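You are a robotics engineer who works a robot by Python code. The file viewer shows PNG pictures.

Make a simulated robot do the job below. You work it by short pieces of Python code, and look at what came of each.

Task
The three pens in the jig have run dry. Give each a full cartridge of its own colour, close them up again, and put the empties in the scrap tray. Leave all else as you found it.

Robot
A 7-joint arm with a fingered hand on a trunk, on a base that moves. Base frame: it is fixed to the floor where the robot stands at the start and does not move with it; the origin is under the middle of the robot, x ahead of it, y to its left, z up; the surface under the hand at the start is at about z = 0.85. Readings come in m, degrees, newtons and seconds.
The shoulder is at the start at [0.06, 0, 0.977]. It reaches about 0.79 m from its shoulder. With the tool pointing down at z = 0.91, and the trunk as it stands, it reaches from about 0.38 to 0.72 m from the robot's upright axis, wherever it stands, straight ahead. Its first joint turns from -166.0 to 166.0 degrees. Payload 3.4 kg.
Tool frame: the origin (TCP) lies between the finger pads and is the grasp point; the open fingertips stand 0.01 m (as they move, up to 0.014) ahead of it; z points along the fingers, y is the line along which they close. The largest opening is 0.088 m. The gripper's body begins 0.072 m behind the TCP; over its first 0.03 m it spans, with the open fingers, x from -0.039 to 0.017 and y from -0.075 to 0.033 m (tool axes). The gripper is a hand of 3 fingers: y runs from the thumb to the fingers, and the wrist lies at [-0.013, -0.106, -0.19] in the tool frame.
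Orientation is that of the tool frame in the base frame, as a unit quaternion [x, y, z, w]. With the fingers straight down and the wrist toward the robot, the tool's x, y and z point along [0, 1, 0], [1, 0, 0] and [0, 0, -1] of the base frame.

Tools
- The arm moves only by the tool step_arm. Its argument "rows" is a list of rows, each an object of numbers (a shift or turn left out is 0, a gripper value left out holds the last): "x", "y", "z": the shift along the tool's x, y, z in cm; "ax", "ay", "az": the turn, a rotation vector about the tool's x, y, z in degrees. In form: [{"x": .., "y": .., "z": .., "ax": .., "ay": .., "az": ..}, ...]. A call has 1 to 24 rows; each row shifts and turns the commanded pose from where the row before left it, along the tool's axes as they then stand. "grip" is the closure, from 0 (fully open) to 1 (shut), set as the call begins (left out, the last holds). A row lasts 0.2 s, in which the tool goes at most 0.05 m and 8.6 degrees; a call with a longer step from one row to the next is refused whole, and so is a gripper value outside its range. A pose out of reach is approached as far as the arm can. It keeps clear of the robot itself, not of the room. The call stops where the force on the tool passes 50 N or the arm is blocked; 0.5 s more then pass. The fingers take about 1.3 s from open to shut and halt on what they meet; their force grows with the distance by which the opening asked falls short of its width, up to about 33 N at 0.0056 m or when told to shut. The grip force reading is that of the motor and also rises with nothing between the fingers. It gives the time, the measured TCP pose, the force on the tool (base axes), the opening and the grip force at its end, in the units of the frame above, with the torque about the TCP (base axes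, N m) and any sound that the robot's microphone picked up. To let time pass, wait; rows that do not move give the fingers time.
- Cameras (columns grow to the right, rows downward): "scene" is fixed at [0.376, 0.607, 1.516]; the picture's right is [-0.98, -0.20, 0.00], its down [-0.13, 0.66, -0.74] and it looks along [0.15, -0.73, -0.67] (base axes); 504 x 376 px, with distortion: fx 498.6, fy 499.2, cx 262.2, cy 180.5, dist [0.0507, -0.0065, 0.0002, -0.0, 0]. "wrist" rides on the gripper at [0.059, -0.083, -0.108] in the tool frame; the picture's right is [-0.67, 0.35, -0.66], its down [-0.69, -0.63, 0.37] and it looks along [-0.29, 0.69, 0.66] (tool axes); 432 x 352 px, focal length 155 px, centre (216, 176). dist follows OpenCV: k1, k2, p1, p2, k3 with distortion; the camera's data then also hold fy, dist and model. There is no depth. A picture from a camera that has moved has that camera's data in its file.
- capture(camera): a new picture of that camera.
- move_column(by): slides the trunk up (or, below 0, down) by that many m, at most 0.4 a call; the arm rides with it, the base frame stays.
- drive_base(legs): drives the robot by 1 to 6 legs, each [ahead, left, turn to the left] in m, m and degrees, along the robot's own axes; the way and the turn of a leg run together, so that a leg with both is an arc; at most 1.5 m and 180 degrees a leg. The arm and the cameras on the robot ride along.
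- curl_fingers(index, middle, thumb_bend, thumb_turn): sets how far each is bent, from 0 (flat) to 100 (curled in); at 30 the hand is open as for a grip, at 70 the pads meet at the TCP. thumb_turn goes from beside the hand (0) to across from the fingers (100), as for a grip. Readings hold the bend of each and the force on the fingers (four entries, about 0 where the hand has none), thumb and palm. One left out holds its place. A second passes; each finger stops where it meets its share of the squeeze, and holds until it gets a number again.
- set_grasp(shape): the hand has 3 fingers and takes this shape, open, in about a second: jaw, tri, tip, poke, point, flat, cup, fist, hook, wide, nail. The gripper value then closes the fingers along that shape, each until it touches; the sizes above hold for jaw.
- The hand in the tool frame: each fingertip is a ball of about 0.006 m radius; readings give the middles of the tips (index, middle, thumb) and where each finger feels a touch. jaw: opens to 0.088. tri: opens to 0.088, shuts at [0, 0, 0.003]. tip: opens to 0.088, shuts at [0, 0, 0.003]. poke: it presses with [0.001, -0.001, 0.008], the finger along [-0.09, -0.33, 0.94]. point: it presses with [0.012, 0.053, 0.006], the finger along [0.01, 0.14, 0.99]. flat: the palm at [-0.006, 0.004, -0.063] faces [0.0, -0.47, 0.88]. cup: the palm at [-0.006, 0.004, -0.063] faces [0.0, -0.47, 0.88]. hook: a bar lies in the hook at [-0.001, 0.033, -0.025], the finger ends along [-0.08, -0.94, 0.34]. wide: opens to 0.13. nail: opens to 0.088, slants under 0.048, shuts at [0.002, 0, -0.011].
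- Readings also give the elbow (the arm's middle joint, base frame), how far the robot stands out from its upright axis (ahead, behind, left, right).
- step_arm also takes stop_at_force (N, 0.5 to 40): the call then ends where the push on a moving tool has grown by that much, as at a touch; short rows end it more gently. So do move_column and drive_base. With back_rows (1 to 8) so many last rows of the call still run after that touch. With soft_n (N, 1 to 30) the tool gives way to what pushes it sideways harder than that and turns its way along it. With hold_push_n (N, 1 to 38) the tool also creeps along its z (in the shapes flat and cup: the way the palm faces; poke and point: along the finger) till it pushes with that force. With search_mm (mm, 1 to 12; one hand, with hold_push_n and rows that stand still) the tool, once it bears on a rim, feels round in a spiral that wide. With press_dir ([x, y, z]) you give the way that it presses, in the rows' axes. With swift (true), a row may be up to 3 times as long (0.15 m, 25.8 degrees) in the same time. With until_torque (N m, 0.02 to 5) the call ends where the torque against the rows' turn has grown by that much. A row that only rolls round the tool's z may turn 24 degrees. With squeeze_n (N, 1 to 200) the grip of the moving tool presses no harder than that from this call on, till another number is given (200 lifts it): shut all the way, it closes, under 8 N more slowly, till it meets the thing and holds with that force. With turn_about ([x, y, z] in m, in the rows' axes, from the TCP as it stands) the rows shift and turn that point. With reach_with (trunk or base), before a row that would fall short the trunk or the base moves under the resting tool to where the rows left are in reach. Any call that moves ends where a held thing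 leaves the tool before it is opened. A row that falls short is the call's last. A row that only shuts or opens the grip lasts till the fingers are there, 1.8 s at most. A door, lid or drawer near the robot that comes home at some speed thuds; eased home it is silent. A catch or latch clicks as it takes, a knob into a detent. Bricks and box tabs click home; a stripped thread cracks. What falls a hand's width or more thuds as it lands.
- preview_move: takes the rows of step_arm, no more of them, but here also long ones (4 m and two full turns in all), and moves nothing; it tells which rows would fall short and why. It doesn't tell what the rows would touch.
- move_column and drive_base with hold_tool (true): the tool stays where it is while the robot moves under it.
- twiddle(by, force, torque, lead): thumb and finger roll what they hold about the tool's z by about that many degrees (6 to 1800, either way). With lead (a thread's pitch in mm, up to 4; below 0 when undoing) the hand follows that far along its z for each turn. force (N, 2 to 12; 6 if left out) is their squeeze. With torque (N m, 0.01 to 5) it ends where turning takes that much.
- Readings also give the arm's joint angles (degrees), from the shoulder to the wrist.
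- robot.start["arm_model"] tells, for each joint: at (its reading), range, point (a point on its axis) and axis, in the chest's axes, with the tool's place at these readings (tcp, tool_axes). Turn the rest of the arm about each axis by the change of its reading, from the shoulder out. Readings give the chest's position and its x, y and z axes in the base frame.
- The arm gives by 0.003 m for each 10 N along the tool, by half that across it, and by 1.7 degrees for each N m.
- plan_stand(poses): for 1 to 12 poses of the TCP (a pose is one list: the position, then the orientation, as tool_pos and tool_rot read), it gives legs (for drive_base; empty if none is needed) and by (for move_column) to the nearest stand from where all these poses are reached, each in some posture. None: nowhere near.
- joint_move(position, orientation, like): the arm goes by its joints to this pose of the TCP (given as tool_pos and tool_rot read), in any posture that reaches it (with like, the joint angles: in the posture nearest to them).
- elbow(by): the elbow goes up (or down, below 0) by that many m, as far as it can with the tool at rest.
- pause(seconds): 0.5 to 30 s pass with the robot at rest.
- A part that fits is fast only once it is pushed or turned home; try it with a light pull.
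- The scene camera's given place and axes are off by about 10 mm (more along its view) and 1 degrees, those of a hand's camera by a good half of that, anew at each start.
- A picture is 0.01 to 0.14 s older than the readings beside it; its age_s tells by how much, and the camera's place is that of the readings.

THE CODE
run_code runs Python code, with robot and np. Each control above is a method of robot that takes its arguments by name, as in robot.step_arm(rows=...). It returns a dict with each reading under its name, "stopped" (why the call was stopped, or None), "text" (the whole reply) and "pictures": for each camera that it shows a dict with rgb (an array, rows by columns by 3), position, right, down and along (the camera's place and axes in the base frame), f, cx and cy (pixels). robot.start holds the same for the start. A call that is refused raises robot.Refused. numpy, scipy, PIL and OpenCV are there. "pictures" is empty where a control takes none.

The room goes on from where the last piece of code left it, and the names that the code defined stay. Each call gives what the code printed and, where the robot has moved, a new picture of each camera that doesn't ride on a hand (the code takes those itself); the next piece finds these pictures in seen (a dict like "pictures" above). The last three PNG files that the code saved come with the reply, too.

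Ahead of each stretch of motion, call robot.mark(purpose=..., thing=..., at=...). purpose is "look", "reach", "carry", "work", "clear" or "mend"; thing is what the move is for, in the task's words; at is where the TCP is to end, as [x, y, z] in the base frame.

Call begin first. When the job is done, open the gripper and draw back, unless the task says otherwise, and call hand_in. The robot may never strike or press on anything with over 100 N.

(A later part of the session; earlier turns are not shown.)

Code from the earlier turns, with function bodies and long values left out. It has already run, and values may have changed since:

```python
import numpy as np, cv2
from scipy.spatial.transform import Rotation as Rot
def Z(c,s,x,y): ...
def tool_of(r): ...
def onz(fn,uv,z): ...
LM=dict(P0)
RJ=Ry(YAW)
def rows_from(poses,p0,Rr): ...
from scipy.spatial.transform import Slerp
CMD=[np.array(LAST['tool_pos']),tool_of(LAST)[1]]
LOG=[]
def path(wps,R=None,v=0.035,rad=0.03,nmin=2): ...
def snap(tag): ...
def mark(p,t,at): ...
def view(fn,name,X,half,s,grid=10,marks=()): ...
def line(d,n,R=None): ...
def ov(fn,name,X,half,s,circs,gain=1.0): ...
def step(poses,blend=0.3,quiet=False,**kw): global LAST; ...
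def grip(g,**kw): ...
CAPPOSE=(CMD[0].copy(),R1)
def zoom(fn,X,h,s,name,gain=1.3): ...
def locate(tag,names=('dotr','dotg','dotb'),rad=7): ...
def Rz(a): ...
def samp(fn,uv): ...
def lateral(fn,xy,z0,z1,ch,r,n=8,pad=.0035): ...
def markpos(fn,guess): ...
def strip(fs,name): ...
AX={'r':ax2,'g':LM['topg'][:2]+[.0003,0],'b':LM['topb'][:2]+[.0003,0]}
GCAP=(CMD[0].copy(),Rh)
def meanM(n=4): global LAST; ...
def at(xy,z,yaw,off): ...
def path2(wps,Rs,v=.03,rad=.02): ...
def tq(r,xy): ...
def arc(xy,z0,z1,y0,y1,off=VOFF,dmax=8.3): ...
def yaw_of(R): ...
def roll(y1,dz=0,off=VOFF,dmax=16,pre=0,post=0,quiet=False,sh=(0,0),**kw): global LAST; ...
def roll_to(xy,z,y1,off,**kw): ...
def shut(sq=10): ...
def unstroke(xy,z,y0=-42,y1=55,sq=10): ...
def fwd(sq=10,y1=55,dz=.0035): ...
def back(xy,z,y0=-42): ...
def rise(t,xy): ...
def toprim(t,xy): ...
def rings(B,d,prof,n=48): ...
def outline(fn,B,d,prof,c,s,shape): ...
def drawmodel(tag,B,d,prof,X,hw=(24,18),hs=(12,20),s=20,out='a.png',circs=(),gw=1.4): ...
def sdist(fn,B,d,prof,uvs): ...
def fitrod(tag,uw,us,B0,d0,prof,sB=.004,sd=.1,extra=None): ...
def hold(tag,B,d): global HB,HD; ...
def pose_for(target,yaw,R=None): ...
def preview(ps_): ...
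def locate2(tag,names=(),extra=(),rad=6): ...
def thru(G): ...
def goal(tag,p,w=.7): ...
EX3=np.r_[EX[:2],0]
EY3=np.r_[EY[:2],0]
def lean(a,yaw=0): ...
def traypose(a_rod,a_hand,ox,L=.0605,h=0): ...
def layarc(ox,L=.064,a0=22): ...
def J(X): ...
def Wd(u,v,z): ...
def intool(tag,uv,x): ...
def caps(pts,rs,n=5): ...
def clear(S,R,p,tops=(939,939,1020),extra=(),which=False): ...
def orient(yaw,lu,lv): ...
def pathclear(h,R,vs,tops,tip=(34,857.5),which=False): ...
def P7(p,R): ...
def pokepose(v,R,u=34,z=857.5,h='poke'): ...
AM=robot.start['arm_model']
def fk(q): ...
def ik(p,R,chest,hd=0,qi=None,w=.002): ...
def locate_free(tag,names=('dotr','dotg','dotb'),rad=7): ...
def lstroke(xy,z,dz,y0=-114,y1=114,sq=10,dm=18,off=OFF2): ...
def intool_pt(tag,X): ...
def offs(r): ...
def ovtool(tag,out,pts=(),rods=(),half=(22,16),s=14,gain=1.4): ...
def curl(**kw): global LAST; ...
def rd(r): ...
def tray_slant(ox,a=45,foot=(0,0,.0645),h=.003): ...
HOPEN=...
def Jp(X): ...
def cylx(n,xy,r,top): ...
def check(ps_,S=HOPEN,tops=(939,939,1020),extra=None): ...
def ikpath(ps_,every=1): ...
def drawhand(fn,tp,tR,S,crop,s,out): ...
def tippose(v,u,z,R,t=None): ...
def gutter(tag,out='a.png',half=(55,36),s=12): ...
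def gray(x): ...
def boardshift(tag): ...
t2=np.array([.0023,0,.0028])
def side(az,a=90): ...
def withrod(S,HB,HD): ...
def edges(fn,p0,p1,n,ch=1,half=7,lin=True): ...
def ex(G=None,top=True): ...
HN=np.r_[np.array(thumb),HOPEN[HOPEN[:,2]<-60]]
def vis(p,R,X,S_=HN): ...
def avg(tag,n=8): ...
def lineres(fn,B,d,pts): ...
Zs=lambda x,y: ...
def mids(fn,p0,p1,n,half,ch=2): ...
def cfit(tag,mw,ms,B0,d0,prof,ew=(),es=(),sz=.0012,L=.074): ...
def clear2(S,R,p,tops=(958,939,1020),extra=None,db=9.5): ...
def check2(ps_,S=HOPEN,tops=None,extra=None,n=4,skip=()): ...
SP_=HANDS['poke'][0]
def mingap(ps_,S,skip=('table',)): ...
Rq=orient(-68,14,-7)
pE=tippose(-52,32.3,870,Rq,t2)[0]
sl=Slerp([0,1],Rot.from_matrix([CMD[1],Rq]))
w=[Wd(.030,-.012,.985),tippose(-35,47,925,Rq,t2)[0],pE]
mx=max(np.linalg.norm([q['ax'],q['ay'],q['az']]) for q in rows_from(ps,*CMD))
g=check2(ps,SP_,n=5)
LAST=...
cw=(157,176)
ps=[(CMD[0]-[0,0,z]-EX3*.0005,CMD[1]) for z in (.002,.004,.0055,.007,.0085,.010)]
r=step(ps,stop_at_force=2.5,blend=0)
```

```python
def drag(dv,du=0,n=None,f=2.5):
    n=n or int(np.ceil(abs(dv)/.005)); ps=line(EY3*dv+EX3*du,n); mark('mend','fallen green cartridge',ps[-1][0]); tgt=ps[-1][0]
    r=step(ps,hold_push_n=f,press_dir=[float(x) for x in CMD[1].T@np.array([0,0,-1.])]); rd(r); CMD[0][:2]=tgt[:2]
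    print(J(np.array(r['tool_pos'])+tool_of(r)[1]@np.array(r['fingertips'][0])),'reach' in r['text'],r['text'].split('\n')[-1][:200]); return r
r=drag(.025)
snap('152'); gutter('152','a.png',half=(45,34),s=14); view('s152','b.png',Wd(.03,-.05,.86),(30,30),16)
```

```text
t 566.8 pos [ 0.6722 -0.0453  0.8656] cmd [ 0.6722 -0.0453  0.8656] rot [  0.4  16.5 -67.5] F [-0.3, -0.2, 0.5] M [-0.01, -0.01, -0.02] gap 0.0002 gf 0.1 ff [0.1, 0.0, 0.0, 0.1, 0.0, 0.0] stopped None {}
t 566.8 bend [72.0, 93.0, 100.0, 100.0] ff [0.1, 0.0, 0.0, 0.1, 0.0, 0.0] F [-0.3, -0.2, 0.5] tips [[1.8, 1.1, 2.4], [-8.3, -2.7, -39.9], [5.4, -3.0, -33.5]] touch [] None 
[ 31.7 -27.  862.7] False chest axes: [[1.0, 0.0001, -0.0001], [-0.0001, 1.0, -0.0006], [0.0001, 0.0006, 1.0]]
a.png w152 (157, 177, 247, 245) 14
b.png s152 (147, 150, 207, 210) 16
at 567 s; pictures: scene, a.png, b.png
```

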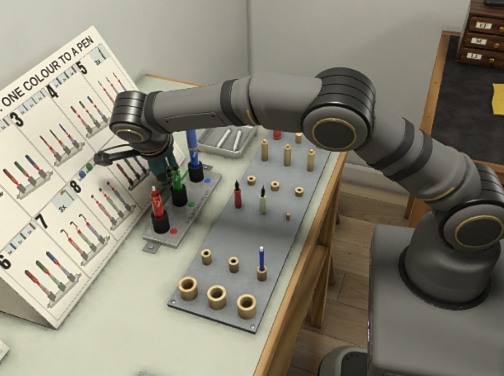

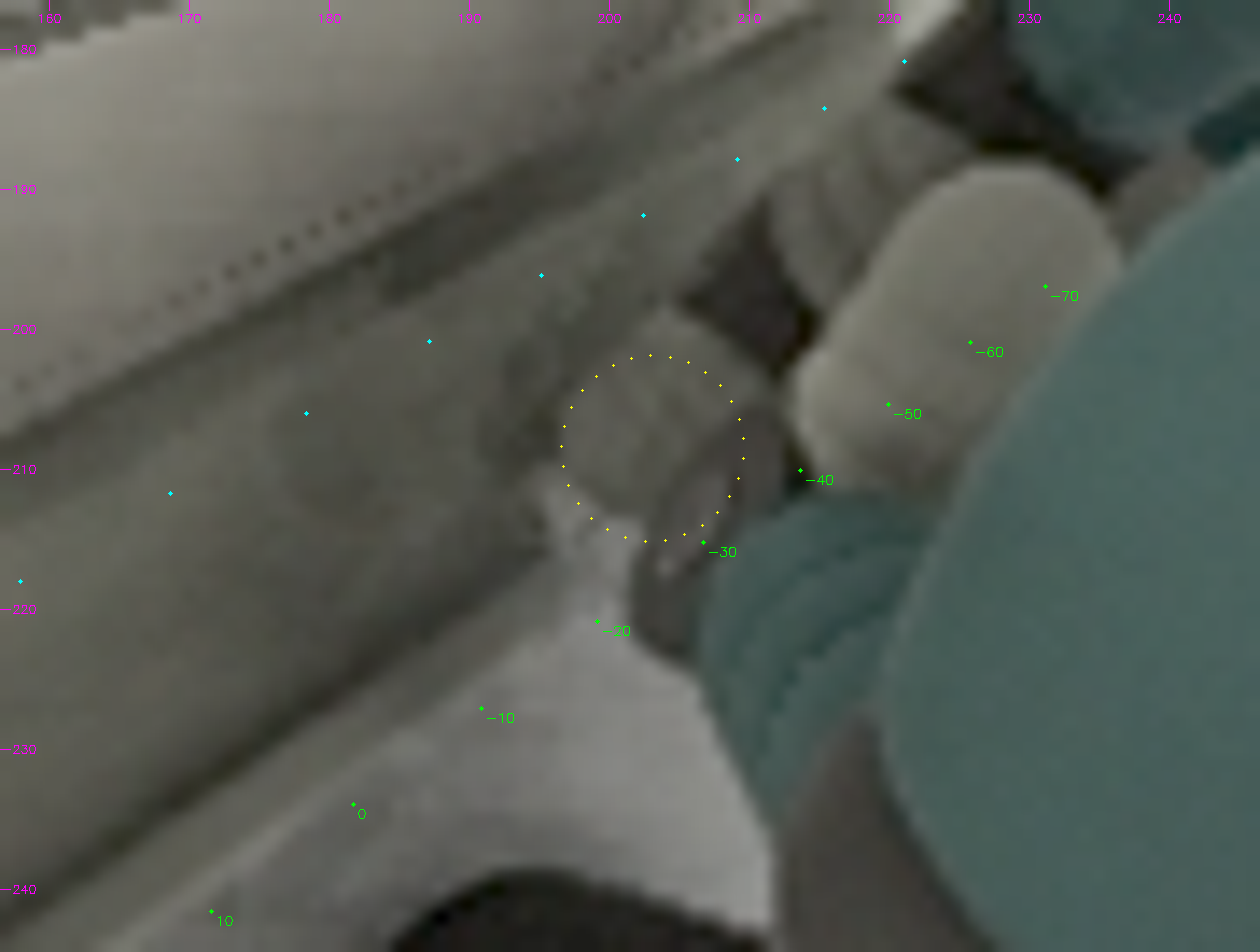

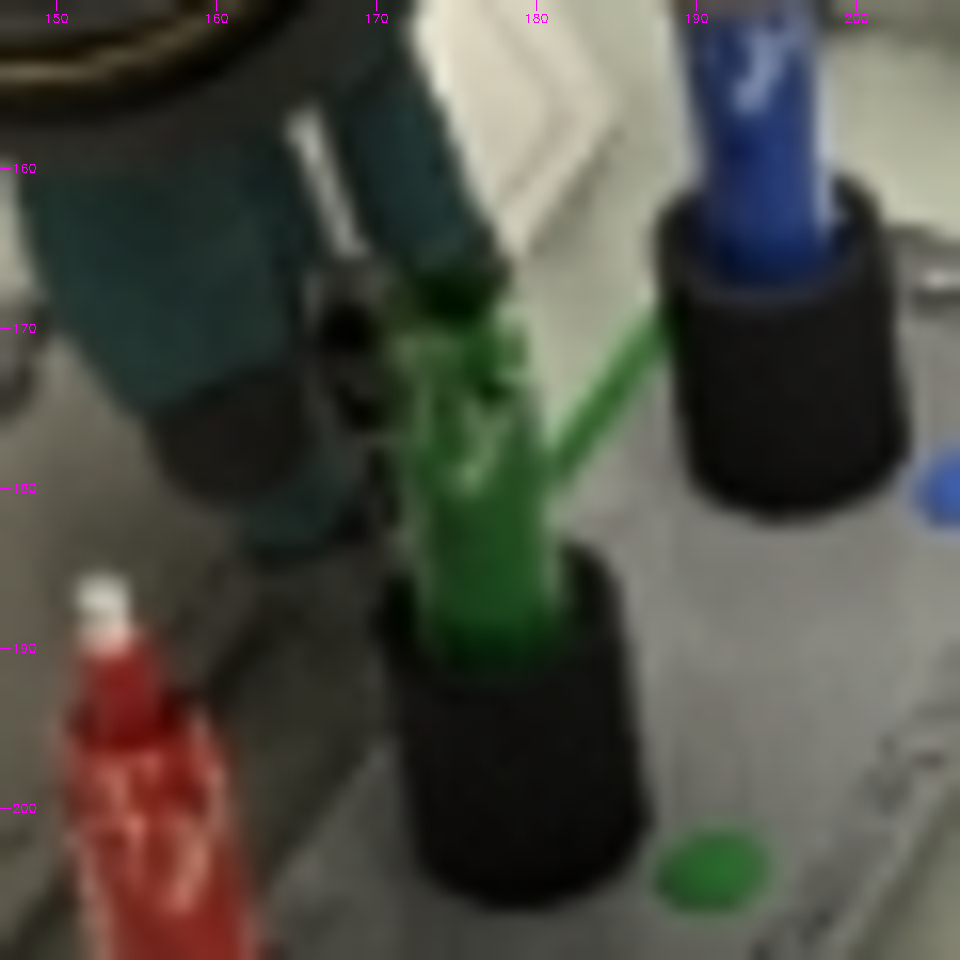

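```python
ch=np.array(LAST['chest position'])
def ikm(p,R,seeds=([0,30,0,90,0,50,0],[40,10,0,110,0,40,0],[40,10,0,110,40,40,-90],[40,10,0,110,-40,40,90])):
    return min((ik(p,R,ch,qi=s,w=.01) for s in seeds),key=lambda x:round(x[1],1)+abs(x[0][2])*1e-3)
for yaw in (-90,-70,-45,0,45,70,90):
    p,R=at(LM['kp2'][:2],.912,yaw,(0,0)); q,e=ikm(p,R); print('kp2',yaw,np.round(q),round(e,1),end=' '); check2([(p,R)],HOPEN,n=3,skip=('plate','table'))
for yaw in (-90,-60,-30,0,30,60,90):
    p,R=at(LM['sp3'][:2],.882,yaw,(0,0)); q,e=ikm(p,R); print('sp3',yaw,np.round(q),round(e,1),end=' '); check2([(p,R)],HOPEN,n=3,skip=('sp3',))
print(CAPPOSE,GCAP)
for i,q in enumerate(LOG):
    if 280<q['clock']<385: print(i,q['clock'],q.get('shape'),q['bend'],q['tool_pos'],round(yaw_of(tool_of(q)[1])),q['finger forces'],q['wrist_force'],q['moment'][2],np.round(np.array(q['fingertips'])*1000,0).astype(int).tolist(),(q['stopped'] or '')[:30],q.get('heard',''))
```

```text
283.9 jaw [70.0, 69.0, 65.0, 100.0] [0.6606, 0.0545, 0.9581] -42 [3.5, 2.3, 0.0, 0.0, 5.1, 0.1] [1.0, -0.2, 0.8] 0.0 [[5, 6, 3], [-9, 7, 3], [0, -12, 1]]  
135 285.7 jaw [70.0, 69.0, 66.0, 100.0] [0.6575, 0.0573, 0.959] 55 [6.1, 4.6, 0.1, 0.0, 8.1, 0.0] [-0.9, 0.7, -3.5] -0.04 [[5, 6, 4], [-9, 7, 3], [1, -12, 3]]  
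136 287.6 jaw [70.0, 69.0, 66.0, 100.0] [0.6573, 0.0579, 0.9602] 54 [4.8, 4.3, 0.0, 0.0, 8.1, 0.0] [-2.1, 1.6, -3.0] -0.01 [[5, 5, 4], [-9, 7, 3], [0, -11, 2]] stopped in row 7: the force on 
137 291.3 jaw [60.0, 60.0, 61.0, 100.0] [0.6606, 0.0561, 0.9582] -42 [0.0, 0.0, 0.1, 0.0, 0.0, 0.0] [0.8, -1.0, 0.6] 0.0 [[5, 17, 4], [-9, 17, 4], [-1, -17, 3]]  
138 292.6 jaw [68.0, 68.0, 67.0, 100.0] [0.6596, 0.0549, 0.9592] -42 [5.9, 3.2, 0.1, 0.0, 9.8, 0.0] [1.1, 1.9, 0.4] -0.03 [[6, 6, 3], [-8, 8, 3], [1, -10, 3]]  
139 294.6 jaw [69.0, 68.0, 68.0, 100.0] [0.6595, 0.0562, 0.963] 55 [5.7, 5.4, 0.0, 0.0, 9.1, 0.1] [0.3, 0.3, -0.1] 0.0 [[6, 5, 4], [-10, 8, 4], [1, -10, 3]]  
140 295.4 jaw [69.0, 68.0, 68.0, 100.0] [0.6576, 0.056, 0.9618] 55 [6.6, 5.5, 0.0, 0.0, 10.2, 0.0] [-1.6, 2.4, 0.1] -0.01 [[6, 5, 4], [-9, 8, 4], [1, -10, 3]] stopped in row 1: the force on 
141 298.4 jaw [70.0, 68.0, 67.0, 100.0] [0.6565, 0.0558, 1.0013] 55 [6.1, 6.1, 0.0, 0.0, 7.7, 0.1] [-0.4, 0.8, -0.2] 0.0 [[5, 5, 5], [-9, 8, 3], [1, -10, 3]]  
142 300.8 jaw [71.0, 67.0, 69.0, 100.0] [0.5371, -0.0195, 0.8999] 48 [4.0, 7.9, 0.1, 0.0, 8.4, 0.1] [0.1, 0.3, 0.2] -0.01 [[5, 3, 3], [-9, 9, 3], [2, -8, 3]]  
143 303.3 jaw [71.0, 68.0, 69.0, 100.0] [0.5354, -0.0181, 0.8819] 48 [4.3, 7.7, 0.0, 0.0, 7.3, 0.0] [-0.1, 2.1, -0.8] 0.02 [[5, 1, 3], [-10, 8, 3], [0, -6, 3]] stopped in row 10: the force o 
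144 305.6 jaw [59.0, 59.0, 59.0, 100.0] [0.5356, -0.0207, 0.8824] 48 [0.0, 0.1, 0.0, 0.1, 0.1, 0.0] [0.5, -0.3, 0.0] 0.03 [[4, 18, 3], [-9, 18, 3], [0, -19, 2]]  
145 308.4 jaw [59.0, 59.0, 59.0, 100.0] [0.6594, 0.0549, 0.9872] 20 [0.1, 0.0, 0.1, 0.0, 0.0, 0.0] [0.9, -0.7, 0.9] 0.0 [[4, 18, 3], [-9, 18, 3], [0, -19, 2]]  
146 310.9 tip [60.0, 93.0, 57.0, 100.0] [0.6584, 0.0556, 0.9475] 20 [0.0, 0.0, 0.0, 0.1, 0.0, 0.1] [-0.6, -0.4, 0.6] 0.04 [[0, 16, 3], [-7, -3, -40], [0, -21, 3]]  
147 312.0 tip [66.0, 93.0, 68.0, 100.0] [0.6602, 0.0542, 0.95] 20 [1.8, 0.0, 0.1, 0.0, 1.8, 0.1] [-0.4, 0.6, 2.1] -0.02 [[1, 7, 4], [-7, -3, -40], [0, -11, 3]]  
148 312.7 tip [69.0, 97.0, 68.0, 100.0] [0.6603, 0.0543, 0.9496] 20 [11.1, 0.1, 0.0, 0.0, 11.0, 0.1] [0.7, 0.0, 0.0] -0.01 [[0, 5, 4], [-7, -3, -45], [0, -9, 2]]  
149 315.0 tip [69.0, 100.0, 68.0, 100.0] [0.6579, 0.0562, 0.9694] 20 [11.0, 0.0, 0.1, 0.0, 10.6, 0.2] [1.3, -1.2, -0.2] -0.01 [[2, 5, 4], [-7, -2, -49], [1, -9, 2]]  
150 319.5 tip [69.0, 100.0, 68.0, 100.0] [0.6077, -0.2309, 0.9187] 0 [10.8, 0.1, 0.0, 0.0, 10.8, 0.1] [-0.1, 0.7, 0.5] -0.01 [[1, 4, 5], [-7, -2, -49], [1, -9, 2]]  
151 322.5 tip [69.0, 100.0, 68.0, 100.0] [0.6164, -0.1934, 0.8739] 0 [11.1, 0.1, 0.0, 0.0, 11.1, 0.0] [0.8, 0.6, 0.4] -0.01 [[1, 4, 5], [-7, -2, -49], [0, -9, 2]]  
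152 324.0 tip [59.0, 94.0, 60.0, 100.0] [0.6165, -0.1933, 0.8736] 0 [0.0, 0.0, 0.0, 0.1, 0.0, 0.0] [-0.6, -0.5, 0.3] 0.02 [[0, 18, 4], [-7, -3, -41], [0, -18, 3]]  
153 327.5 tip [59.0, 93.0, 60.0, 100.0] [0.5147, 0.1208, 0.943] 20 [0.0, 0.0, 0.0, 0.0, 0.1, 0.0] [0.0, -1.1, 0.1] 0.01 [[0, 18, 4], [-7, -3, -41], [0, -18, 3]]  
154 328.7 tip [59.0, 93.0, 60.0, 100.0] [0.5174, 0.1186, 0.9251] 20 [0.0, 0.0, 0.0, 0.1, 0.0, 0.0] [0.0, -0.1, 0.2] 0.02 [[0, 18, 4], [-7, -3, -41], [0, -18, 3]]  
155 329.7 tip [67.0, 93.0, 68.0, 100.0] [0.514, 0.1213, 0.9223] 20 [3.0, 0.1, 0.1, 0.0, 3.1, 0.0] [-0.5, 0.0, 0.7] -0.01 [[0, 6, 4], [-7, -3, -41], [0, -10, 3]]  
156 330.4 tip [69.0, 98.0, 68.0, 100.0] [0.5141, 0.1212, 0.9222] 20 [5.0, 0.0, 0.0, 0.0, 5.4, 0.0] [-0.2, 0.0, -0.5] 0.0 [[2, 5, 4], [-6, -2, -46], [0, -9, 3]]  
157 332.3 tip [69.0, 100.0, 67.0, 100.0] [0.5165, 0.12, 0.947] 20 [5.9, 0.1, 0.1, 0.0, 5.9, 0.1] [-0.5, -0.1, -0.4] 0.0 [[2, 5, 4], [-7, -2, -48], [1, -9, 2]]  
158 334.8 tip [71.0, 100.0, 69.0, 100.0] [0.6589, 0.0545, 1.011] 20 [0.0, 0.0, 0.0, 0.0, 0.0, 0.0] [0.7, -0.2, -0.4] 0.01 [[2, 1, 3], [-7, -2, -50], [-1, -5, 0]]  thud, thud
159 342.3 jaw [54.0, 54.0, 52.0, 100.0] [0.643, -0.017, 0.9573] -45 [0.1, 0.0, 0.1, 0.0, 0.0, 0.0] [0.3, 0.1, 0.2] 0.01 [[5, 24, 3], [-9, 24, 3], [0, -25, 2]]  
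160 342.9 jaw [54.0, 54.0, 52.0, 100.0] [0.6456, -0.0179, 0.9566] -45 [0.0, 0.0, 0.0, 0.1, 0.0, 0.0] [-0.2, -0.2, -1.2] 0.01 [[5, 24, 3], [-9, 24, 3], [0, -25, 2]]  
161 346.0 fingers [71.0, 45.0, 72.0, 100.0] [0.6448, -0.0132, 0.9569] -15 [11.9, 0.1, 0.1, 0.0, 18.7, 0.0] [-2.4, 8.4, 0.8] -0.04 [[6, 7, 0], [-9, 34, 3], [1, -8, 2]]  
162 347.4 fingers [77.0, 45.0, 63.0, 100.0] [0.6443, -0.0097, 0.9545] 5 [5.6, 0.1, 0.0, 0.0, 0.0, 0.0] [-1.4, 4.6, 0.4] -0.01 [[4, -5, -7], [-9, 34, 3], [-3, -10, 1]] stopped in row 6: the held thi 
163 348.3 jaw [55.0, 57.0, 55.0, 100.0] [0.6432, -0.0117, 0.9559] 5 [0.0, 0.1, 0.0, 0.0, 0.0, 0.1] [0.0, 0.2, 0.1] -0.02 [[6, 23, 4], [-9, 21, 3], [0, -22, 3]]  
164 350.5 jaw [57.0, 57.0, 55.0, 100.0] [0.6473, -0.0174, 0.9566] -112 [0.0, 0.0, 0.0, 0.0, 0.0, 0.0] [0.5, 0.4, 0.5] 0.0 [[4, 21, 3], [-9, 21, 3], [0, -22, 3]]  
165 351.5 jaw [66.0, 68.0, 64.0, 100.0] [0.6475, -0.0164, 0.9571] -112 [0.0, 0.5, 0.0, 0.0, 0.4, 0.1] [0.4, -0.6, -0.1] -0.01 [[6, 12, 3], [-9, 8, 3], [0, -13, 2]]  
166 352.5 jaw [70.0, 69.0, 67.0, 100.0] [0.6479, -0.0162, 0.9575] -112 [6.2, 7.6, 0.0, 0.0, 12.9, 0.0] [-0.1, 0.0, 0.4] -0.02 [[6, 5, 3], [-11, 7, 5], [0, -10, 3]]  
167 352.8 jaw [70.0, 69.0, 67.0, 100.0] [0.6478, -0.016, 0.9575] -112 [5.7, 7.0, 0.0, 0.0, 12.9, 0.1] [0.6, 0.2, 0.2] 0.0 [[6, 5, 3], [-11, 7, 5], [0, -10, 3]]  
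168 353.1 jaw [70.0, 69.0, 67.0, 100.0] [0.6478, -0.016, 0.9575] -112 [5.7, 6.9, 0.0, 0.0, 12.9, 0.0] [-0.2, 0.4, -0.3] 0.02 [[6, 5, 3], [-10, 7, 4], [0, -10, 3]]  
169 356.5 jaw [68.0, 76.0, 81.0, 96.0] [0.6468, -0.0116, 0.9573] 112 [10.4, 9.2, 0.1, 0.1, 8.8, 0.0] [1.8, 8.0, 1.7] -0.06 [[5, 6, 4], [-9, -10, -3], [12, 12, -5]]  
170 359.1 jaw [56.0, 56.0, 55.0, 100.0] [0.6473, -0.0113, 0.9572] 113 [0.1, 0.0, 0.0, 0.0, 0.0, 0.1] [0.3, 0.6, -1.3] 0.02 [[5, 21, 3], [-9, 21, 3], [0, -22, 2]]  
171 359.9 jaw [56.0, 56.0, 55.0, 100.0] [0.6449, -0.0162, 0.9582] 104 [0.0, 0.0, 0.1, 0.0, 0.1, 0.0] [-0.3, -0.2, 0.8] -0.02 [[5, 21, 3], [-9, 21, 3], [0, -22, 2]]  
172 362.1 jaw [56.0, 56.0, 55.0, 100.0] [0.6412, -0.0211, 0.9563] -31 [0.1, 0.1, 0.1, 0.1, 0.1, 0.0] [-0.9, -0.5, -0.5] 0.02 [[5, 21, 3], [-9, 21, 3], [0, -22, 2]]  
173 363.0 jaw [56.0, 56.0, 55.0, 100.0] [0.6459, -0.0177, 0.9561] -30 [0.2, 0.0, 0.0, 0.0, 0.0, 0.1] [-0.3, -0.1, -0.4] 0.02 [[5, 21, 3], [-9, 21, 3], [0, -22, 2]]  
174 364.1 fingers [71.0, 46.0, 71.0, 100.0] [0.6459, -0.0147, 0.9556] -30 [16.5, 0.0, 0.1, 0.0, 15.7, 0.1] [3.0, 3.9, 0.6] -0.05 [[5, 7, -1], [-9, 33, 3], [-2, -10, 4]]  
175 365.6 fingers [71.0, 46.0, 71.0, 100.0] [0.646, -0.0135, 0.9558] 38 [16.7, 0.1, 0.0, 0.1, 15.9, 0.0] [-3.6, 4.0, 1.2] 0.02 [[5, 7, -1], [-9, 33, 3], [-4, -10, 4]]  
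176 367.1 fingers [71.0, 46.0, 71.0, 100.0] [0.648, -0.0135, 0.9549] 114 [19.7, 0.0, 0.1, 0.1, 13.1, 0.0] [-6.4, 2.7, 1.8] 0.03 [[5, 8, 0], [-9, 33, 3], [-4, -10, 4]]  
177 371.0 jaw [59.0, 59.0, 60.0, 100.0] [0.6482, -0.0153, 0.9559] -114 [0.1, 0.0, 0.2, 0.0, 0.1, 0.0] [-0.5, -0.2, 0.0] 0.01 [[6, 18, 3], [-9, 18, 3], [0, -20, 4]]  
178 372.4 jaw [68.0, 67.0, 68.0, 100.0] [0.6484, -0.0145, 0.9577] -114 [3.7, 2.2, 0.0, 0.0, 6.8, 0.0] [2.0, 0.3, 0.7] -0.01 [[5, 9, 4], [-9, 8, 4], [0, -10, 4]]  
179 375.9 jaw [70.0, 69.0, 69.0, 100.0] [0.6444, -0.0138, 0.9571] 114 [5.1, 5.5, 0.1, 0.1, 12.2, 0.0] [-3.7, -2.6, 2.3] -0.03 [[6, 7, 2], [-9, 7, 3], [2, -8, 3]]  
180 380.2 jaw [59.0, 59.0, 59.0, 100.0] [0.6468, -0.0151, 0.9571] -114 [0.0, 0.1, 0.0, 0.1, 0.0, 0.0] [-0.7, 0.1, 0.3] 0.02 [[5, 18, 4], [-10, 19, 3], [0, -19, 3]]  
181 381.6 jaw [67.0, 70.0, 65.0, 100.0] [0.6468, -0.015, 0.9567] -114 [4.3, 1.8, 0.0, 0.1, 4.5, 0.1] [0.4, -0.9, -0.6] -0.01 [[5, 8, 4], [-10, 6, 3], [0, -12, 1]]
at 567 s; pictures: none, as the robot has not moved
```

```python
for yaw in (-90,-70,-45,0,45,70,90):
    p,R=at(LM['kp2'][:2],.912,yaw,(0,0)); q,e=ikm(p,R); print('kp2',yaw,np.round(q),round(e,1),end=' '); check2([(p,R)],HOPEN,n=2,skip=('plate','table'))
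for yaw in (-90,-60,-30,0,30,60,90):
    p,R=at(LM['sp3'][:2],.882,yaw,(0,0)); q,e=ikm(p,R); print('sp3',yaw,np.round(q),round(e,1),end=' '); check2([(p,R)],HOPEN,n=2,skip=('sp3','plate','table'))
print(CAPPOSE[0],yaw_of(CAPPOSE[1]),GCAP[0],yaw_of(GCAP[1]))
print(np.round(HOPEN[HOPEN[:,2]>-60]).astype(int).tolist())
```

```text
kp2 -90 [ 12.  -8. -21. 147. -30. -77. -15.] 28.4 [(22.1, 'grncap', [-9, 4, 2], 0), (26.2, 'redcap', [5, 6, 2], 0)]
kp2 -70 [ 16. -11. -21. 147. -23. -68. -41.] 40.9 [(19.4, 'redcap', [8, 28, -35], 0), (24.4, 'grncap', [-9, 4, 2], 0)]
kp2 -45 [ 28. -12. -18. 147.  -6. -56. -81.] 48.6 [(7.0, 'redcap', [8, 28, -35], 0), (13.4, 'grncap', [0, -26, -42], 0)]
kp2 0 [  50.    1.   -2.  147.   15.  -53. -148.] 34.8 [(-0.2, 'grncap', [0, -27, -38], 0), (1.2, 'redcap', [7, 29, -24], 0)]
kp2 45 [  50.    3.   -6.  147. -151.   62.  -19.] 0.0 [(5.9, 'redcap', [-9, 28, -35], 0), (13.6, 'grncap', [0, -26, -42], 0)]
kp2 70 [  40.   14.   -7.  134. -162.   79.  -30.] 0.0 [(18.1, 'redcap', [-9, 21, -10], 0), (24.8, 'grncap', [0, -26, -42], 0)]
kp2 90 [  27.   14.  -18.  125. -161.   92.  -47.] 0.0 [(22.1, 'redcap', [-9, 4, 2], 0), (26.3, 'grncap', [5, 6, 2], 0)]
sp3 -90 [ -20.   15.   -5.  147.  151.  115. -146.] 57.2 [(30.7, 'grnsec', [5, 6, 2], 0), (39.2, 'sr3', [6, 24, -15], 0)]
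sp3 -60 [-53.  -8. -51. 147. -14. -92. -12.] 81.0 [(17.5, 'grnsec', [8, 28, -46], 0), (37.6, 'sr3', [-9, 21, -10], 0)]
sp3 -30 [-81. -13. -91. 147.   3. -77. -60.] 100.0 [(5.2, 'grnsec', [8, 28, -46], 0), (42.1, 'sr3', [-9, 18, -6], 0)]
sp3 0 [  -9.   -8.  -22.  147.    5.  -72. -101.] 105.9 [(5.6, 'grnsec', [7, 29, -24], 0), (47.2, 'sr3', [-9, 4, 2], 0)]
sp3 30 [  11.    5.   -7.  147.   14.  -72. -143.] 95.0 [(4.7, 'grnsec', [-10, 28, -46], 0), (48.9, 'sr3', [0, -19, -7], 0)]
sp3 60 [  16.   15.   -2.  147. -164.   77.    7.] 73.6 [(16.8, 'grnsec', [-10, 28, -46], 0), (41.2, 'sr3', [0, -19, -7], 0)]
sp3 90 [  13.   13.   -7.  147. -158.   83.  -22.] 49.6 [(26.5, 'grnsec', [-9, 4, 2], 0), (38.2, 'sr3', [0, -19, -7], 0)]
[ 0.502  -0.2394  0.9119] 7.241486137453841e-15 [ 0.4091 -0.2214  0.9125] 3.7592268206273293e-16
[[9, 27, -56, 10], [8, 28, -46, 9], [8, 28, -35, 8], [7, 29, -24, 8], [7, 29, -24, 8], [6, 26, -20, 8], [6, 24, -15, 8], [6, 21, -10, 7], [5, 18, -6, 7], [5, 18, -6, 7], [5, 15, -4, 7], [5, 12, -2, 6], [5, 9, 0, 6], [5, 6, 2, 6], [-10, 27, -56, 10], [-10, 28, -46, 9], [-9, 28, -35, 8], [-9, 29, -24, 8], [-9, 29, -24, 8], [-9, 26, -20, 8], [-9, 24, -15, 8], [-9, 21, -10, 7], [-9, 18, -6, 7], [-9, 18, -6, 7], [-9, 14, -4, 7], [-9, 11, -2, 6], [-9, 8, 0, 6], [-9, 4, 2, 6], [0, -24, -57, 13], [0, -25, -52, 13], [0, -25, -52, 13], [0, -26, -47, 12], [0, -26, -42, 11], [0, -27, -38, 10], [0, -28, -33, 9], [0, -28, -33, 9], [0, -26, -26, 9], [0, -24, -20, 8], [0, -21, -14, 8], [0, -19, -7, 8], [0, -19, -7, 8], [0, -16, -5, 8], [0, -13, -2, 7], [0, -10, 0, 6], [0, -7, 2, 6]]
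at 567 s; pictures: none, as the robot has not moved
```

```python
for i,q in enumerate(LOG[:135]):
    z=q['tool_pos'][2]
    if z>.975 or q['tool_pos'][1]<-.15:
        print(i,q['clock'],q.get('shape'),q['tool_pos'],round(yaw_of(tool_of(q)[1])),[q['finger forces'][k] for k in(0,1,4)],q['wrist_force'],q['finger_gap'],(q['stopped'] or '')[:22],q.get('heard',''))
```

```text
0 2.9 jaw [0.6562, 0.0596, 1.0368] 0 [0.0, 0.1, 0.0] [0.5, -0.3, -0.1] 0.0471  
1 4.2 jaw [0.656, 0.0562, 0.9877] 0 [0.0, 0.0, 0.0] [-0.1, 0.2, -0.1] 0.0392  
2 6.3 jaw [0.6565, 0.0566, 0.9873] 0 [11.5, 7.8, 16.3] [1.7, 1.5, -0.3] 0.0097  
3 7.7 jaw [0.6577, 0.0551, 1.0012] 0 [8.1, 7.4, 13.0] [0.8, 0.1, 0.2] 0.0096  pop
4 9.5 jaw [0.6584, 0.0564, 1.0751] 0 [7.7, 7.8, 13.1] [0.0, 0.6, -0.4] 0.009  
8 19.6 jaw [0.5021, -0.2415, 0.9444] 0 [7.0, 9.0, 12.4] [-0.1, -0.5, 0.1] 0.0083  
9 22.2 jaw [0.502, -0.2394, 0.9119] 0 [8.5, 11.7, 15.6] [0.4, 0.7, 1.5] 0.0091 stopped in row 9: the  
10 23.6 jaw [0.5018, -0.2397, 0.9117] 0 [0.1, 0.0, 0.0] [-0.8, 0.4, 0.3] 0.0342  
11 27.2 jaw [0.6573, 0.0557, 0.999] 0 [0.0, 0.0, 0.0] [0.5, -0.1, 0.7] 0.0345  
27 53.1 jaw [0.6246, 0.0572, 0.9787] 0 [0.0, 0.1, 0.0] [-0.1, -0.5, -1.2] 0.0002  
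28 54.3 jaw [0.6239, 0.0574, 1.024] 0 [0.1, 0.0, 0.0] [-0.6, -0.5, 0.7] 0.0002  
29 57.3 tip [0.6585, 0.0569, 0.9753] 0 [0.1, 0.0, 0.0] [0.5, 1.2, 1.1] 0.0313  
33 64.3 tip [0.6577, 0.0535, 0.9761] 0 [5.6, 0.0, 5.7] [0.4, 0.0, 0.6] 0.0076  
39 75.5 jaw [0.6607, 0.057, 0.9853] 0 [0.0, 0.0, 0.0] [0.4, 0.6, 0.3] 0.0367  
40 76.6 jaw [0.6579, 0.0558, 0.9895] 0 [0.1, 0.0, 0.1] [0.1, 0.0, 0.2] 0.0179  
41 77.9 jaw [0.6578, 0.056, 0.9895] 0 [0.0, 6.5, 0.0] [-0.3, -0.3, 0.4] 0.0034  
42 82.6 fingers [0.6576, 0.057, 0.9845] 0 [0.0, 10.9, 1.6] [2.2, -0.9, 11.3] 0.0018  
43 84.2 fingers [0.6595, 0.054, 0.9821] 0 [0.8, 14.6, 2.2] [-0.5, 0.4, 17.1] 0.0013  
44 85.0 fingers [0.6601, 0.0546, 0.9849] 0 [0.2, 5.9, 1.5] [0.3, 0.3, 4.9] 0.0001 stopped in row 2: the  
45 87.4 fingers [0.6605, 0.0546, 0.9844] 0 [0.0, 2.0, 0.2] [-0.3, 0.6, 2.3] 0.0033 stopped in row 3: the  
46 89.8 fingers [0.6589, 0.0547, 0.9762] 0 [1.0, 19.4, 6.6] [1.0, -0.6, 23.8] 0.0025  
47 91.7 fingers [0.6604, 0.0546, 0.9908] 0 [0.0, 0.0, 0.0] [0.2, -0.5, 0.2] 0.0025 stopped in row 4: the  
48 94.3 jaw [0.6481, -0.0127, 0.9875] 0 [0.1, 0.0, 0.0] [1.0, 0.1, 0.3] 0.0393  
49 96.4 jaw [0.647, -0.0126, 0.9869] 0 [4.8, 4.4, 9.9] [-0.8, 0.9, 0.6] 0.0106  
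50 97.5 jaw [0.6474, -0.0117, 0.9869] 0 [12.8, 8.4, 16.7] [0.0, 4.2, -5.2] 0.0092  
51 98.2 jaw [0.6477, -0.0121, 0.9955] 0 [12.9, 9.4, 18.1] [0.1, 1.2, -0.4] 0.0092  pop
52 99.9 jaw [0.6472, -0.0134, 1.0729] 0 [4.9, 7.6, 11.8] [0.4, -0.4, -0.2] 0.0097  
53 103.3 jaw [0.4045, -0.2248, 0.9443] 0 [4.8, 10.2, 12.6] [0.5, 0.8, -0.5] 0.0101  
54 106.1 jaw [0.4093, -0.2201, 0.9125] 0 [5.1, 12.5, 14.5] [-0.2, -0.6, 0.5] 0.0105 stopped in row 11: the 
55 107.7 jaw [0.4095, -0.2202, 0.9124] 0 [0.1, 0.0, 0.0] [0.1, -0.7, -0.2] 0.0323  
56 110.5 jaw [0.5604, -0.0392, 1.0408] 0 [0.0, 0.1, 0.0] [-0.3, -0.6, 1.1] 0.0323  
58 114.8 tip [0.6478, -0.0143, 0.9753] 0 [0.8, 0.4, 0.7] [-1.0, -0.4, 1.0] 0.0171  
59 127.6 tip [0.6469, -0.013, 0.9767] 0 [0.0, 0.4, 0.0] [0.6, 0.0, 0.3] 0.0214  
66 141.9 tip [0.6473, -0.0149, 0.9882] 0 [0.0, 0.0, 0.0] [0.1, 0.0, -0.7] 0.0314
at 567 s; pictures: none, as the robot has not moved
```

```python
a_,b_,_=fk(np.array(LAST['joint angles'],float)); print(a_+ch,LAST['tool_pos'],Rot.from_matrix(b_@tool_of(LAST)[1].T).as_rotvec(degrees=True))
```

```text
[ 0.524  -0.4512  1.2784] [0.6722, -0.0453, 0.8656] [-87.2653 117.0002  -5.0547]
at 567 s; pictures: none, as the robot has not moved
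```

```python
q0=np.array(AM['at'],float)
def fk(q,_q0=np.array(AM['at'],float),_PT=np.array(AM['point']),_AX=np.array(AM['axis']),_t=np.array(AM['tcp']),_R=np.array(AM['tool_axes']).T):
    R=np.eye(3); t=np.zeros(3); pts=[]
    for i in range(7):
        pts.append(R@_PT[i]+t); Q=Rot.from_rotvec(_AX[i]/np.linalg.norm(_AX[i])*np.radians(q[i]-_q0[i])).as_matrix(); t=R@(_PT[i]-Q@_PT[i])+t; R=R@Q
    return R@_t+t,R@_R,np.array(pts)
a_,b_,_=fk(np.array(LAST['joint angles'],float)); print(a_+ch,LAST['tool_pos'])
for yaw in (-90,-70,-45,45,70,90):
    p,R=at(LM['kp2'][:2],.912,yaw,(0,0)); q,e=ikm(p,R); print('kp2',yaw,np.round(q),round(e,1))
for k in('kp1','kp3'):
  for yaw in (-70,-30,0,30):
    p,R=at(LM[k][:2],.912,yaw,(0,0)); q,e=ikm(p,R); print(k,yaw,np.round(q),round(e,1))
for yaw in (-90,-60,60,75,90):
    p,R=at(LM['sp3'][:2],.882,yaw,(0,0)); q,e=ikm(p,R); print('sp3',yaw,np.round(q),round(e,1))
for yaw in (-90,-60,-30,0,30,60,90):
    p,R=at(LM['cb'][:2],.92,yaw,(0,0)); q,e=ikm(p,R); print('cb',yaw,np.round(q),round(e,1))
for az in (80,90,100,110):
  for a in (90,73):
    R=side(az,a); p=np.r_[AX['g'][:2],.962]; q,e=ikm(p,R,seeds=([30,0,0,110,0,-30,-90],[30,0,0,110,40,-30,-120],[30,0,0,110,-40,-30,-60],[40,0,0,110,100,50,-170])); print('side',az,a,np.round(q),round(e,1),end=' '); check2([(p,R)],HN,n=3,tops=(958,800,958))
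```

```text
[ 0.6726 -0.0465  0.8645] [0.6722, -0.0453, 0.8656]
kp2 -90 [ 29.   2.   1. 119. -44.  55.  96.] 0.0
kp2 -70 [ 34.  -4.   1. 126. -43.  40.  76.] 0.0
kp2 -45 [ 44.  -8.   2. 130. -20.  23.  29.] 0.0
kp2 45 [  57.   15.   -2.  103.   40.   71. -111.] 0.0
kp2 70 [  56.   24.   -0.   90.   33.   86. -125.] 0.0
kp2 90 [  54.   30.    1.   81.   26.   96. -137.] 0.0
kp1 -70 [ 29.   5.  -0. 115. -43.  42.  78.] 0.0
kp1 -30 [ 41.   1.  -0. 120.   4.  22.  -5.] 0.0
kp1 0 [ 51.   6.   1. 114.  40.  37. -68.] 0.0
kp1 30 [ 53.  16.  -1. 101.  43.  59. -96.] 0.0
kp3 -70 [ 37. -14.  -0. 135. -42.  37.  72.] 0.0
kp3 -30 [ 59. -16.   5. 137.  24.  25. -34.] 0.0
kp3 0 [ 59.  -8.  -4. 129.  44.  43. -82.] 0.0
kp3 30 [  63.    3.   -2.  117.   42.   64. -107.] 0.0
sp3 -90 [-11.  -3.   4. 131. -35.  73. 131.] 0.0
sp3 -60 [ -6. -15.   8. 143. -43.  56. 109.] 0.0
sp3 60 [  31.  -11.    1.  139.   46.   56. -109.] 0.0
sp3 75 [  29.   -5.   -0.  133.   42.   63. -118.] 0.0
sp3 90 [  30.    0.    2.  127.   37.   70. -127.] 0.0
cb -90 [-33.   9.   2. 109. -26.  90. 141.] 0.0
cb -60 [-31.  -2.   7. 121. -36.  76. 121.] 0.0
cb -30 [-25. -14.  11. 133. -40.  57.  97.] 0.0
cb 0 [-19. -24.   8. 142. -32.  36.  59.] 0.0
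cb 30 [-15. -26.  -1. 143.   8.  26. -13.] 0.0
cb 60 [ -2. -18.   0. 137.  42.  43. -76.] 0.0
cb 90 [  -1.   -6.   -3.  126.   42.   62. -103.] 0.0
side 80 90 [ 19.  11.   2. 138. -39. -64. -71.] 0.0 [(10.9, 'redsec', [9, -30, -100], 0), (12.2, 'grnsec', [16, -53, -140], 0), (14.1, 'sr2', [62, -95, -122], 0)]
side 80 73 [ 19.   3.   2. 134. -54. -45. -45.] 0.0 [(18.5, 'grnsec', [62, -95, -122], 0), (35.4, 'redsec', [62, -95, -122], 0), (37.0, 'pen2', [4, -24, -14], 0)]
side 90 90 [ 25.  14.   2. 133. -56. -70. -64.] 0.0 [(9.4, 'sr1', [62, -95, -122], 0), (10.0, 'redsec', [9, -30, -100], 0), (16.9, 'sr2', [62, -95, -122], 0)]
side 90 73 [ 24.   7.   1. 129. -71. -54. -37.] 0.0 [(32.8, 'pen2', [2, -27, -22], 0), (39.6, 'redsec', [9, -24, -97], 0), (44.8, 'grnsec', [62, -95, -122], 0)]
side 100 90 [ 28.  19.   0. 126. -70. -76. -57.] 0.0 [(11.2, 'sr1', [62, -95, -122], 0), (13.8, 'redsec', [9, -18, -94], 0), (21.0, 'plate', [62, -95, -122], 0)]
side 100 73 [ 27.  12.   0. 122. -83. -63. -32.] 0.0 [(27.6, 'pen2', [0, -30, -29], 0), (35.1, 'tp1', [62, -95, -122], 0), (40.7, 'redsec', [9, -11, -91], 0)]
side 110 90 [ 30.  24.  -0. 117. -81. -83. -52.] 0.0 [(17.6, 'tp1', [62, -95, -122], 0), (17.8, 'pen2', [-3, -36, -44], 0), (19.4, 'redsec', [9, -5, -88], 0)]
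side 110 73 [ 29.  18.  -0. 114. -93. -72. -29.] 0.0 [(21.7, 'tp1', [62, -95, -122], 0), (21.8, 'pen2', [-1, -33, -37], 0), (42.5, 'redsec', [9, 2, -84], 0)]
at 567 s; pictures: none, as the robot has not moved
```

```python
pH=np.r_[AX['b'][:2]+[.0005,.0018],1.04]
sl=Slerp([0,1],Rot.from_matrix([CMD[1],RJ]))
w=[tippose(-24,46,915,Rq,t2)[0],Wd(.048,-.035,1.025),pH+[0,0,.004],pH]
w=[w[0],Wd(.046,-.036,1.032),pH]
ps=path2(w,[sl(.06).as_matrix(),sl(.65).as_matrix(),RJ],v=.016,rad=.025); mx=max(np.linalg.norm([q['ax'],q['ay'],q['az']]) for q in rows_from(ps,*CMD)); print(len(ps),mx)
print([mingap([x],SP_) for x in ps]); g=mingap(ps[2:],SP_)[0]
if g>7 and mx<8.5:
    mark('reach','cap of the blue pen',pH)
    r=step(ps); LAST=robot.set_grasp(shape='jaw'); LOG.append(LAST); rd(LAST)
    snap('153'); locate('153'); intool_pt('153',LM['topb']); ov('w153','a.png',np.r_[AX['b'][:2],.97],(70,50),9,[(LM['topb'],.007)],1.3)
```

```text
20 5.553858897245144
[(5.1, 'jig'), (10.3, 'jig'), (17.6, 'board'), (19.9, 'board'), (22.7, 'board'), (26.6, 'board'), (31.3, 'board'), (37.1, 'pen2'), (39.1, 'pen2'), (39.3, 'pen2'), (39.4, 'pen2'), (39.5, 'pen2'), (40.9, 'pen2'), (37.3, 'pen2'), (28.3, 'pen2'), (19.4, 'pen2'), (13.2, 'pen2'), (10.7, 'pen2'), (11.1, 'pen2'), (11.7, 'pen2')]
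t 571.5 pos [ 0.6367 -0.0804  1.0395] cmd [ 0.6357 -0.0807  1.0398] rot [ 0.   0.2 -0. ] F [0.3, 0.6, 0.3] M [0.02, -0.01, -0.02] gap 0.0002 gf 0.0 ff [0.0, 0.0, 0.0, 0.1, 0.0, 0.0] stopped None {}
t 572.4 bend [33.0, 33.0, 34.0, 98.0] ff [0.0, 0.1, 0.1, 0.1, 0.0, 0.0] F [0.5, 0.7, 0.1] tips [[4.4, 46.9, 2.5], [-8.9, 47.0, 4.8], [-0.1, -45.4, 2.4]] touch [] None 
153 d [-0.6 -0.1 -0.2 -0.1  0.2  0. ] cost 0.3 [ 0.6359 -0.0808  1.0392]
in tool [-2.  -1.1 19.7]
a.png w153 (101, 174, 241, 274) 9
at 573 s; pictures: scene, a.png
```

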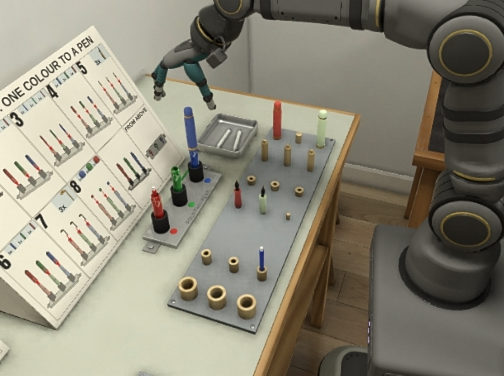

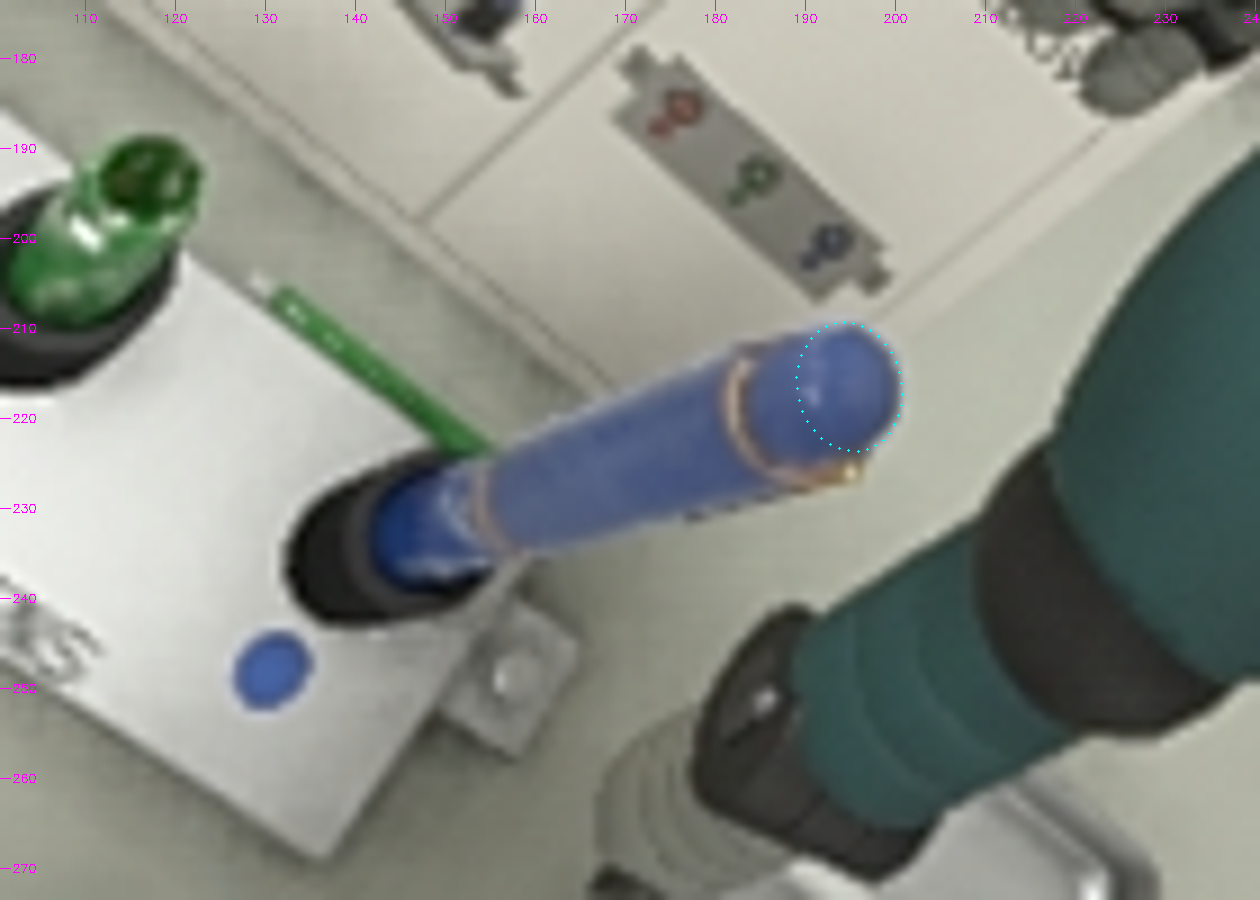

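```python
p=np.r_[AX['b'][:2]+[.0003,.0014],.9868]
mark('reach','cap of the blue pen',p)
r=step(path([p],RJ,v=.014),grip=.58,squeeze_n=20)
r=grip(1.0); rd(r)
ff=r['finger forces']
if min(ff[0],ff[1])>2.5 and ff[4]>6:
    mark('work','cap of the blue pen',CMD[0]+[0,0,.014])
    r=step(line([0,0,.014],4),stop_at_force=14,blend=0); rd(r)
snap('154'); view('s154','a.png',np.r_[AX['b'][:2],.95],(26,50),10)
```

```text
t 574.3 pos [ 0.6353 -0.079   0.986 ] cmd [ 0.6351 -0.0805  0.9866] rot [ 0.   0.2 -0. ] F [0.5, 0.3, -0.2] M [-0.01, 0.0, 0.05] gap 0.0375 gf 0.0 ff [0.1, 0.0, 0.0, 0.0, 0.1, 0.0] stopped None {}
t 576.7 pos [ 0.6346 -0.0781  0.9856] cmd [ 0.6351 -0.0805  0.9866] rot [ 0.   0.2 -0. ] F [1.7, 5.3, -0.3] M [-0.02, -0.04, 0.01] gap 0.011 gf 20.3 ff [13.2, 9.1, 0.0, 0.0, 12.7, 0.0] stopped None {}
t 576.7 bend [71.0, 64.0, 64.0, 100.0] ff [13.2, 9.1, 0.0, 0.0, 12.7, 0.0] F [1.7, 5.3, -0.3] tips [[6.6, 6.6, 2.1], [-9.1, 12.7, 2.5], [0.9, -9.9, 1.1]] touch [[2.5, 5.3, 1.9], [-7.6, 9.9, 3.0], [-0.9, -7.1, 1.0]] None 
t 578.3 pos [ 0.6363 -0.0782  0.9968] cmd [ 0.6351 -0.0805  1.0006] rot [-0.1  0.3  0.1] F [5.2, 3.6, -5.0] M [0.02, -0.03, 0.07] gap 0.0037 gf 20.5 ff [0.1, 5.9, 0.0, 0.0, 0.4, 0.1] stopped None {'heard': 'pop'}
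t 578.3 bend [70.0, 66.0, 69.0, 99.0] ff [0.1, 5.9, 0.0, 0.0, 0.4, 0.1] F [5.2, 3.6, -5.0] tips [[5.3, 5.3, 3.4], [-8.6, 8.8, 3.6], [5.6, -1.2, -0.2]] touch [None, [-9.3, 5.6, 3.7], [-0.9, -7.8, -14.4]] None pop
a.png s154 (165, 90, 217, 190) 10
at 578 s; pictures: scene, a.png
```

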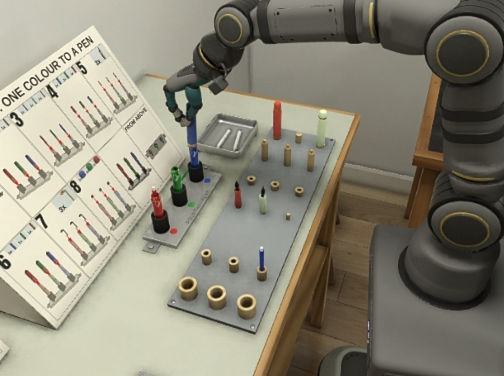

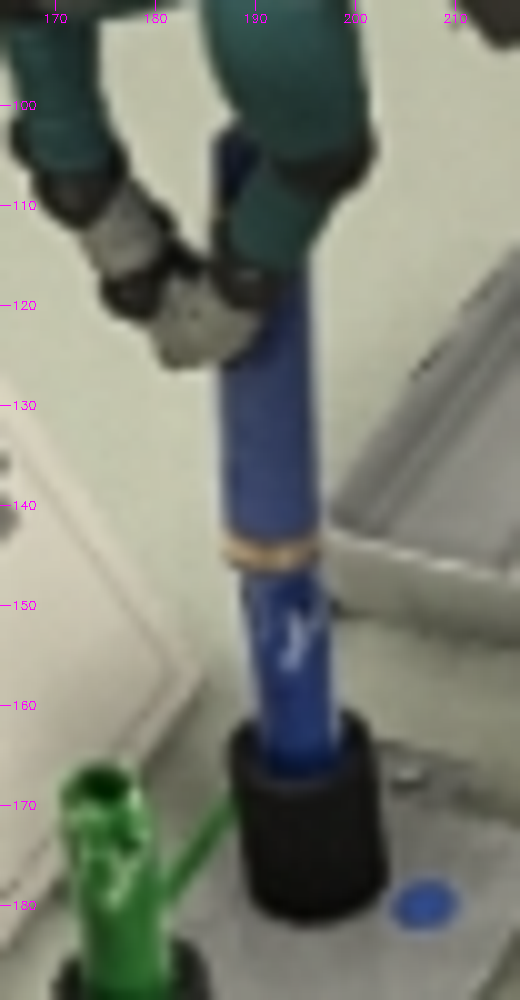

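```python
mark('mend','cap of the blue pen',np.r_[AX['b'][:2],.987])
r=grip(.6); rd(r)
p=np.r_[AX['b'][:2]+[.0002,-.0010],.9872]
r=step(path([p],RJ,v=.005),blend=0)
snap('155'); locate('155'); intool_pt('155',np.r_[AX['b'][:2],.987]); view('s155','a.png',np.r_[AX['b'][:2],.95],(26,50),10); ov('w155','b.png',np.r_[AX['b'][:2],.97],(60,45),10,[(LM['topb'],.007),(np.r_[AX['b'][:2],.930],.0095)],1.3)
```

```text
t 580.3 pos [ 0.6366 -0.0788  0.9976] cmd [ 0.6351 -0.0805  1.0006] rot [ 0.   0.2 -0. ] F [0.4, -0.5, -0.2] M [-0.01, 0.04, -0.03] gap 0.0357 gf 0.1 ff [0.0, 0.0, 0.1, 0.0, 0.1, 0.0] stopped None {}
t 580.3 bend [54.0, 54.0, 55.0, 100.0] ff [0.0, 0.0, 0.1, 0.0, 0.1, 0.0] F [0.4, -0.5, -0.2] tips [[6.3, 24.5, 3.3], [-8.8, 23.8, 3.3], [-0.5, -24.9, 2.4]] touch [] None 
t 581.6 pos [ 0.635  -0.0841  0.9883] cmd [ 0.6349 -0.0836  0.9872] rot [ 0.   0.3 -0.1] F [-1.2, 0.0, 0.3] M [-0.02, -0.02, -0.01] gap 0.0357 gf 0.1 ff [0.1, 0.1, 0.0, 0.0, 0.0, 0.0] stopped None {}
155 d [ 0.1  1.1 -0.5  0.2 -0.1 -0.4] cost 1.0 [ 0.6351 -0.083   0.9878]
in tool [ 0.3 -0.4  0.8]
a.png s155 (165, 90, 217, 190) 10
b.png w155 (134, 167, 254, 257) 10
at 582 s; pictures: scene, a.png, b.png
```

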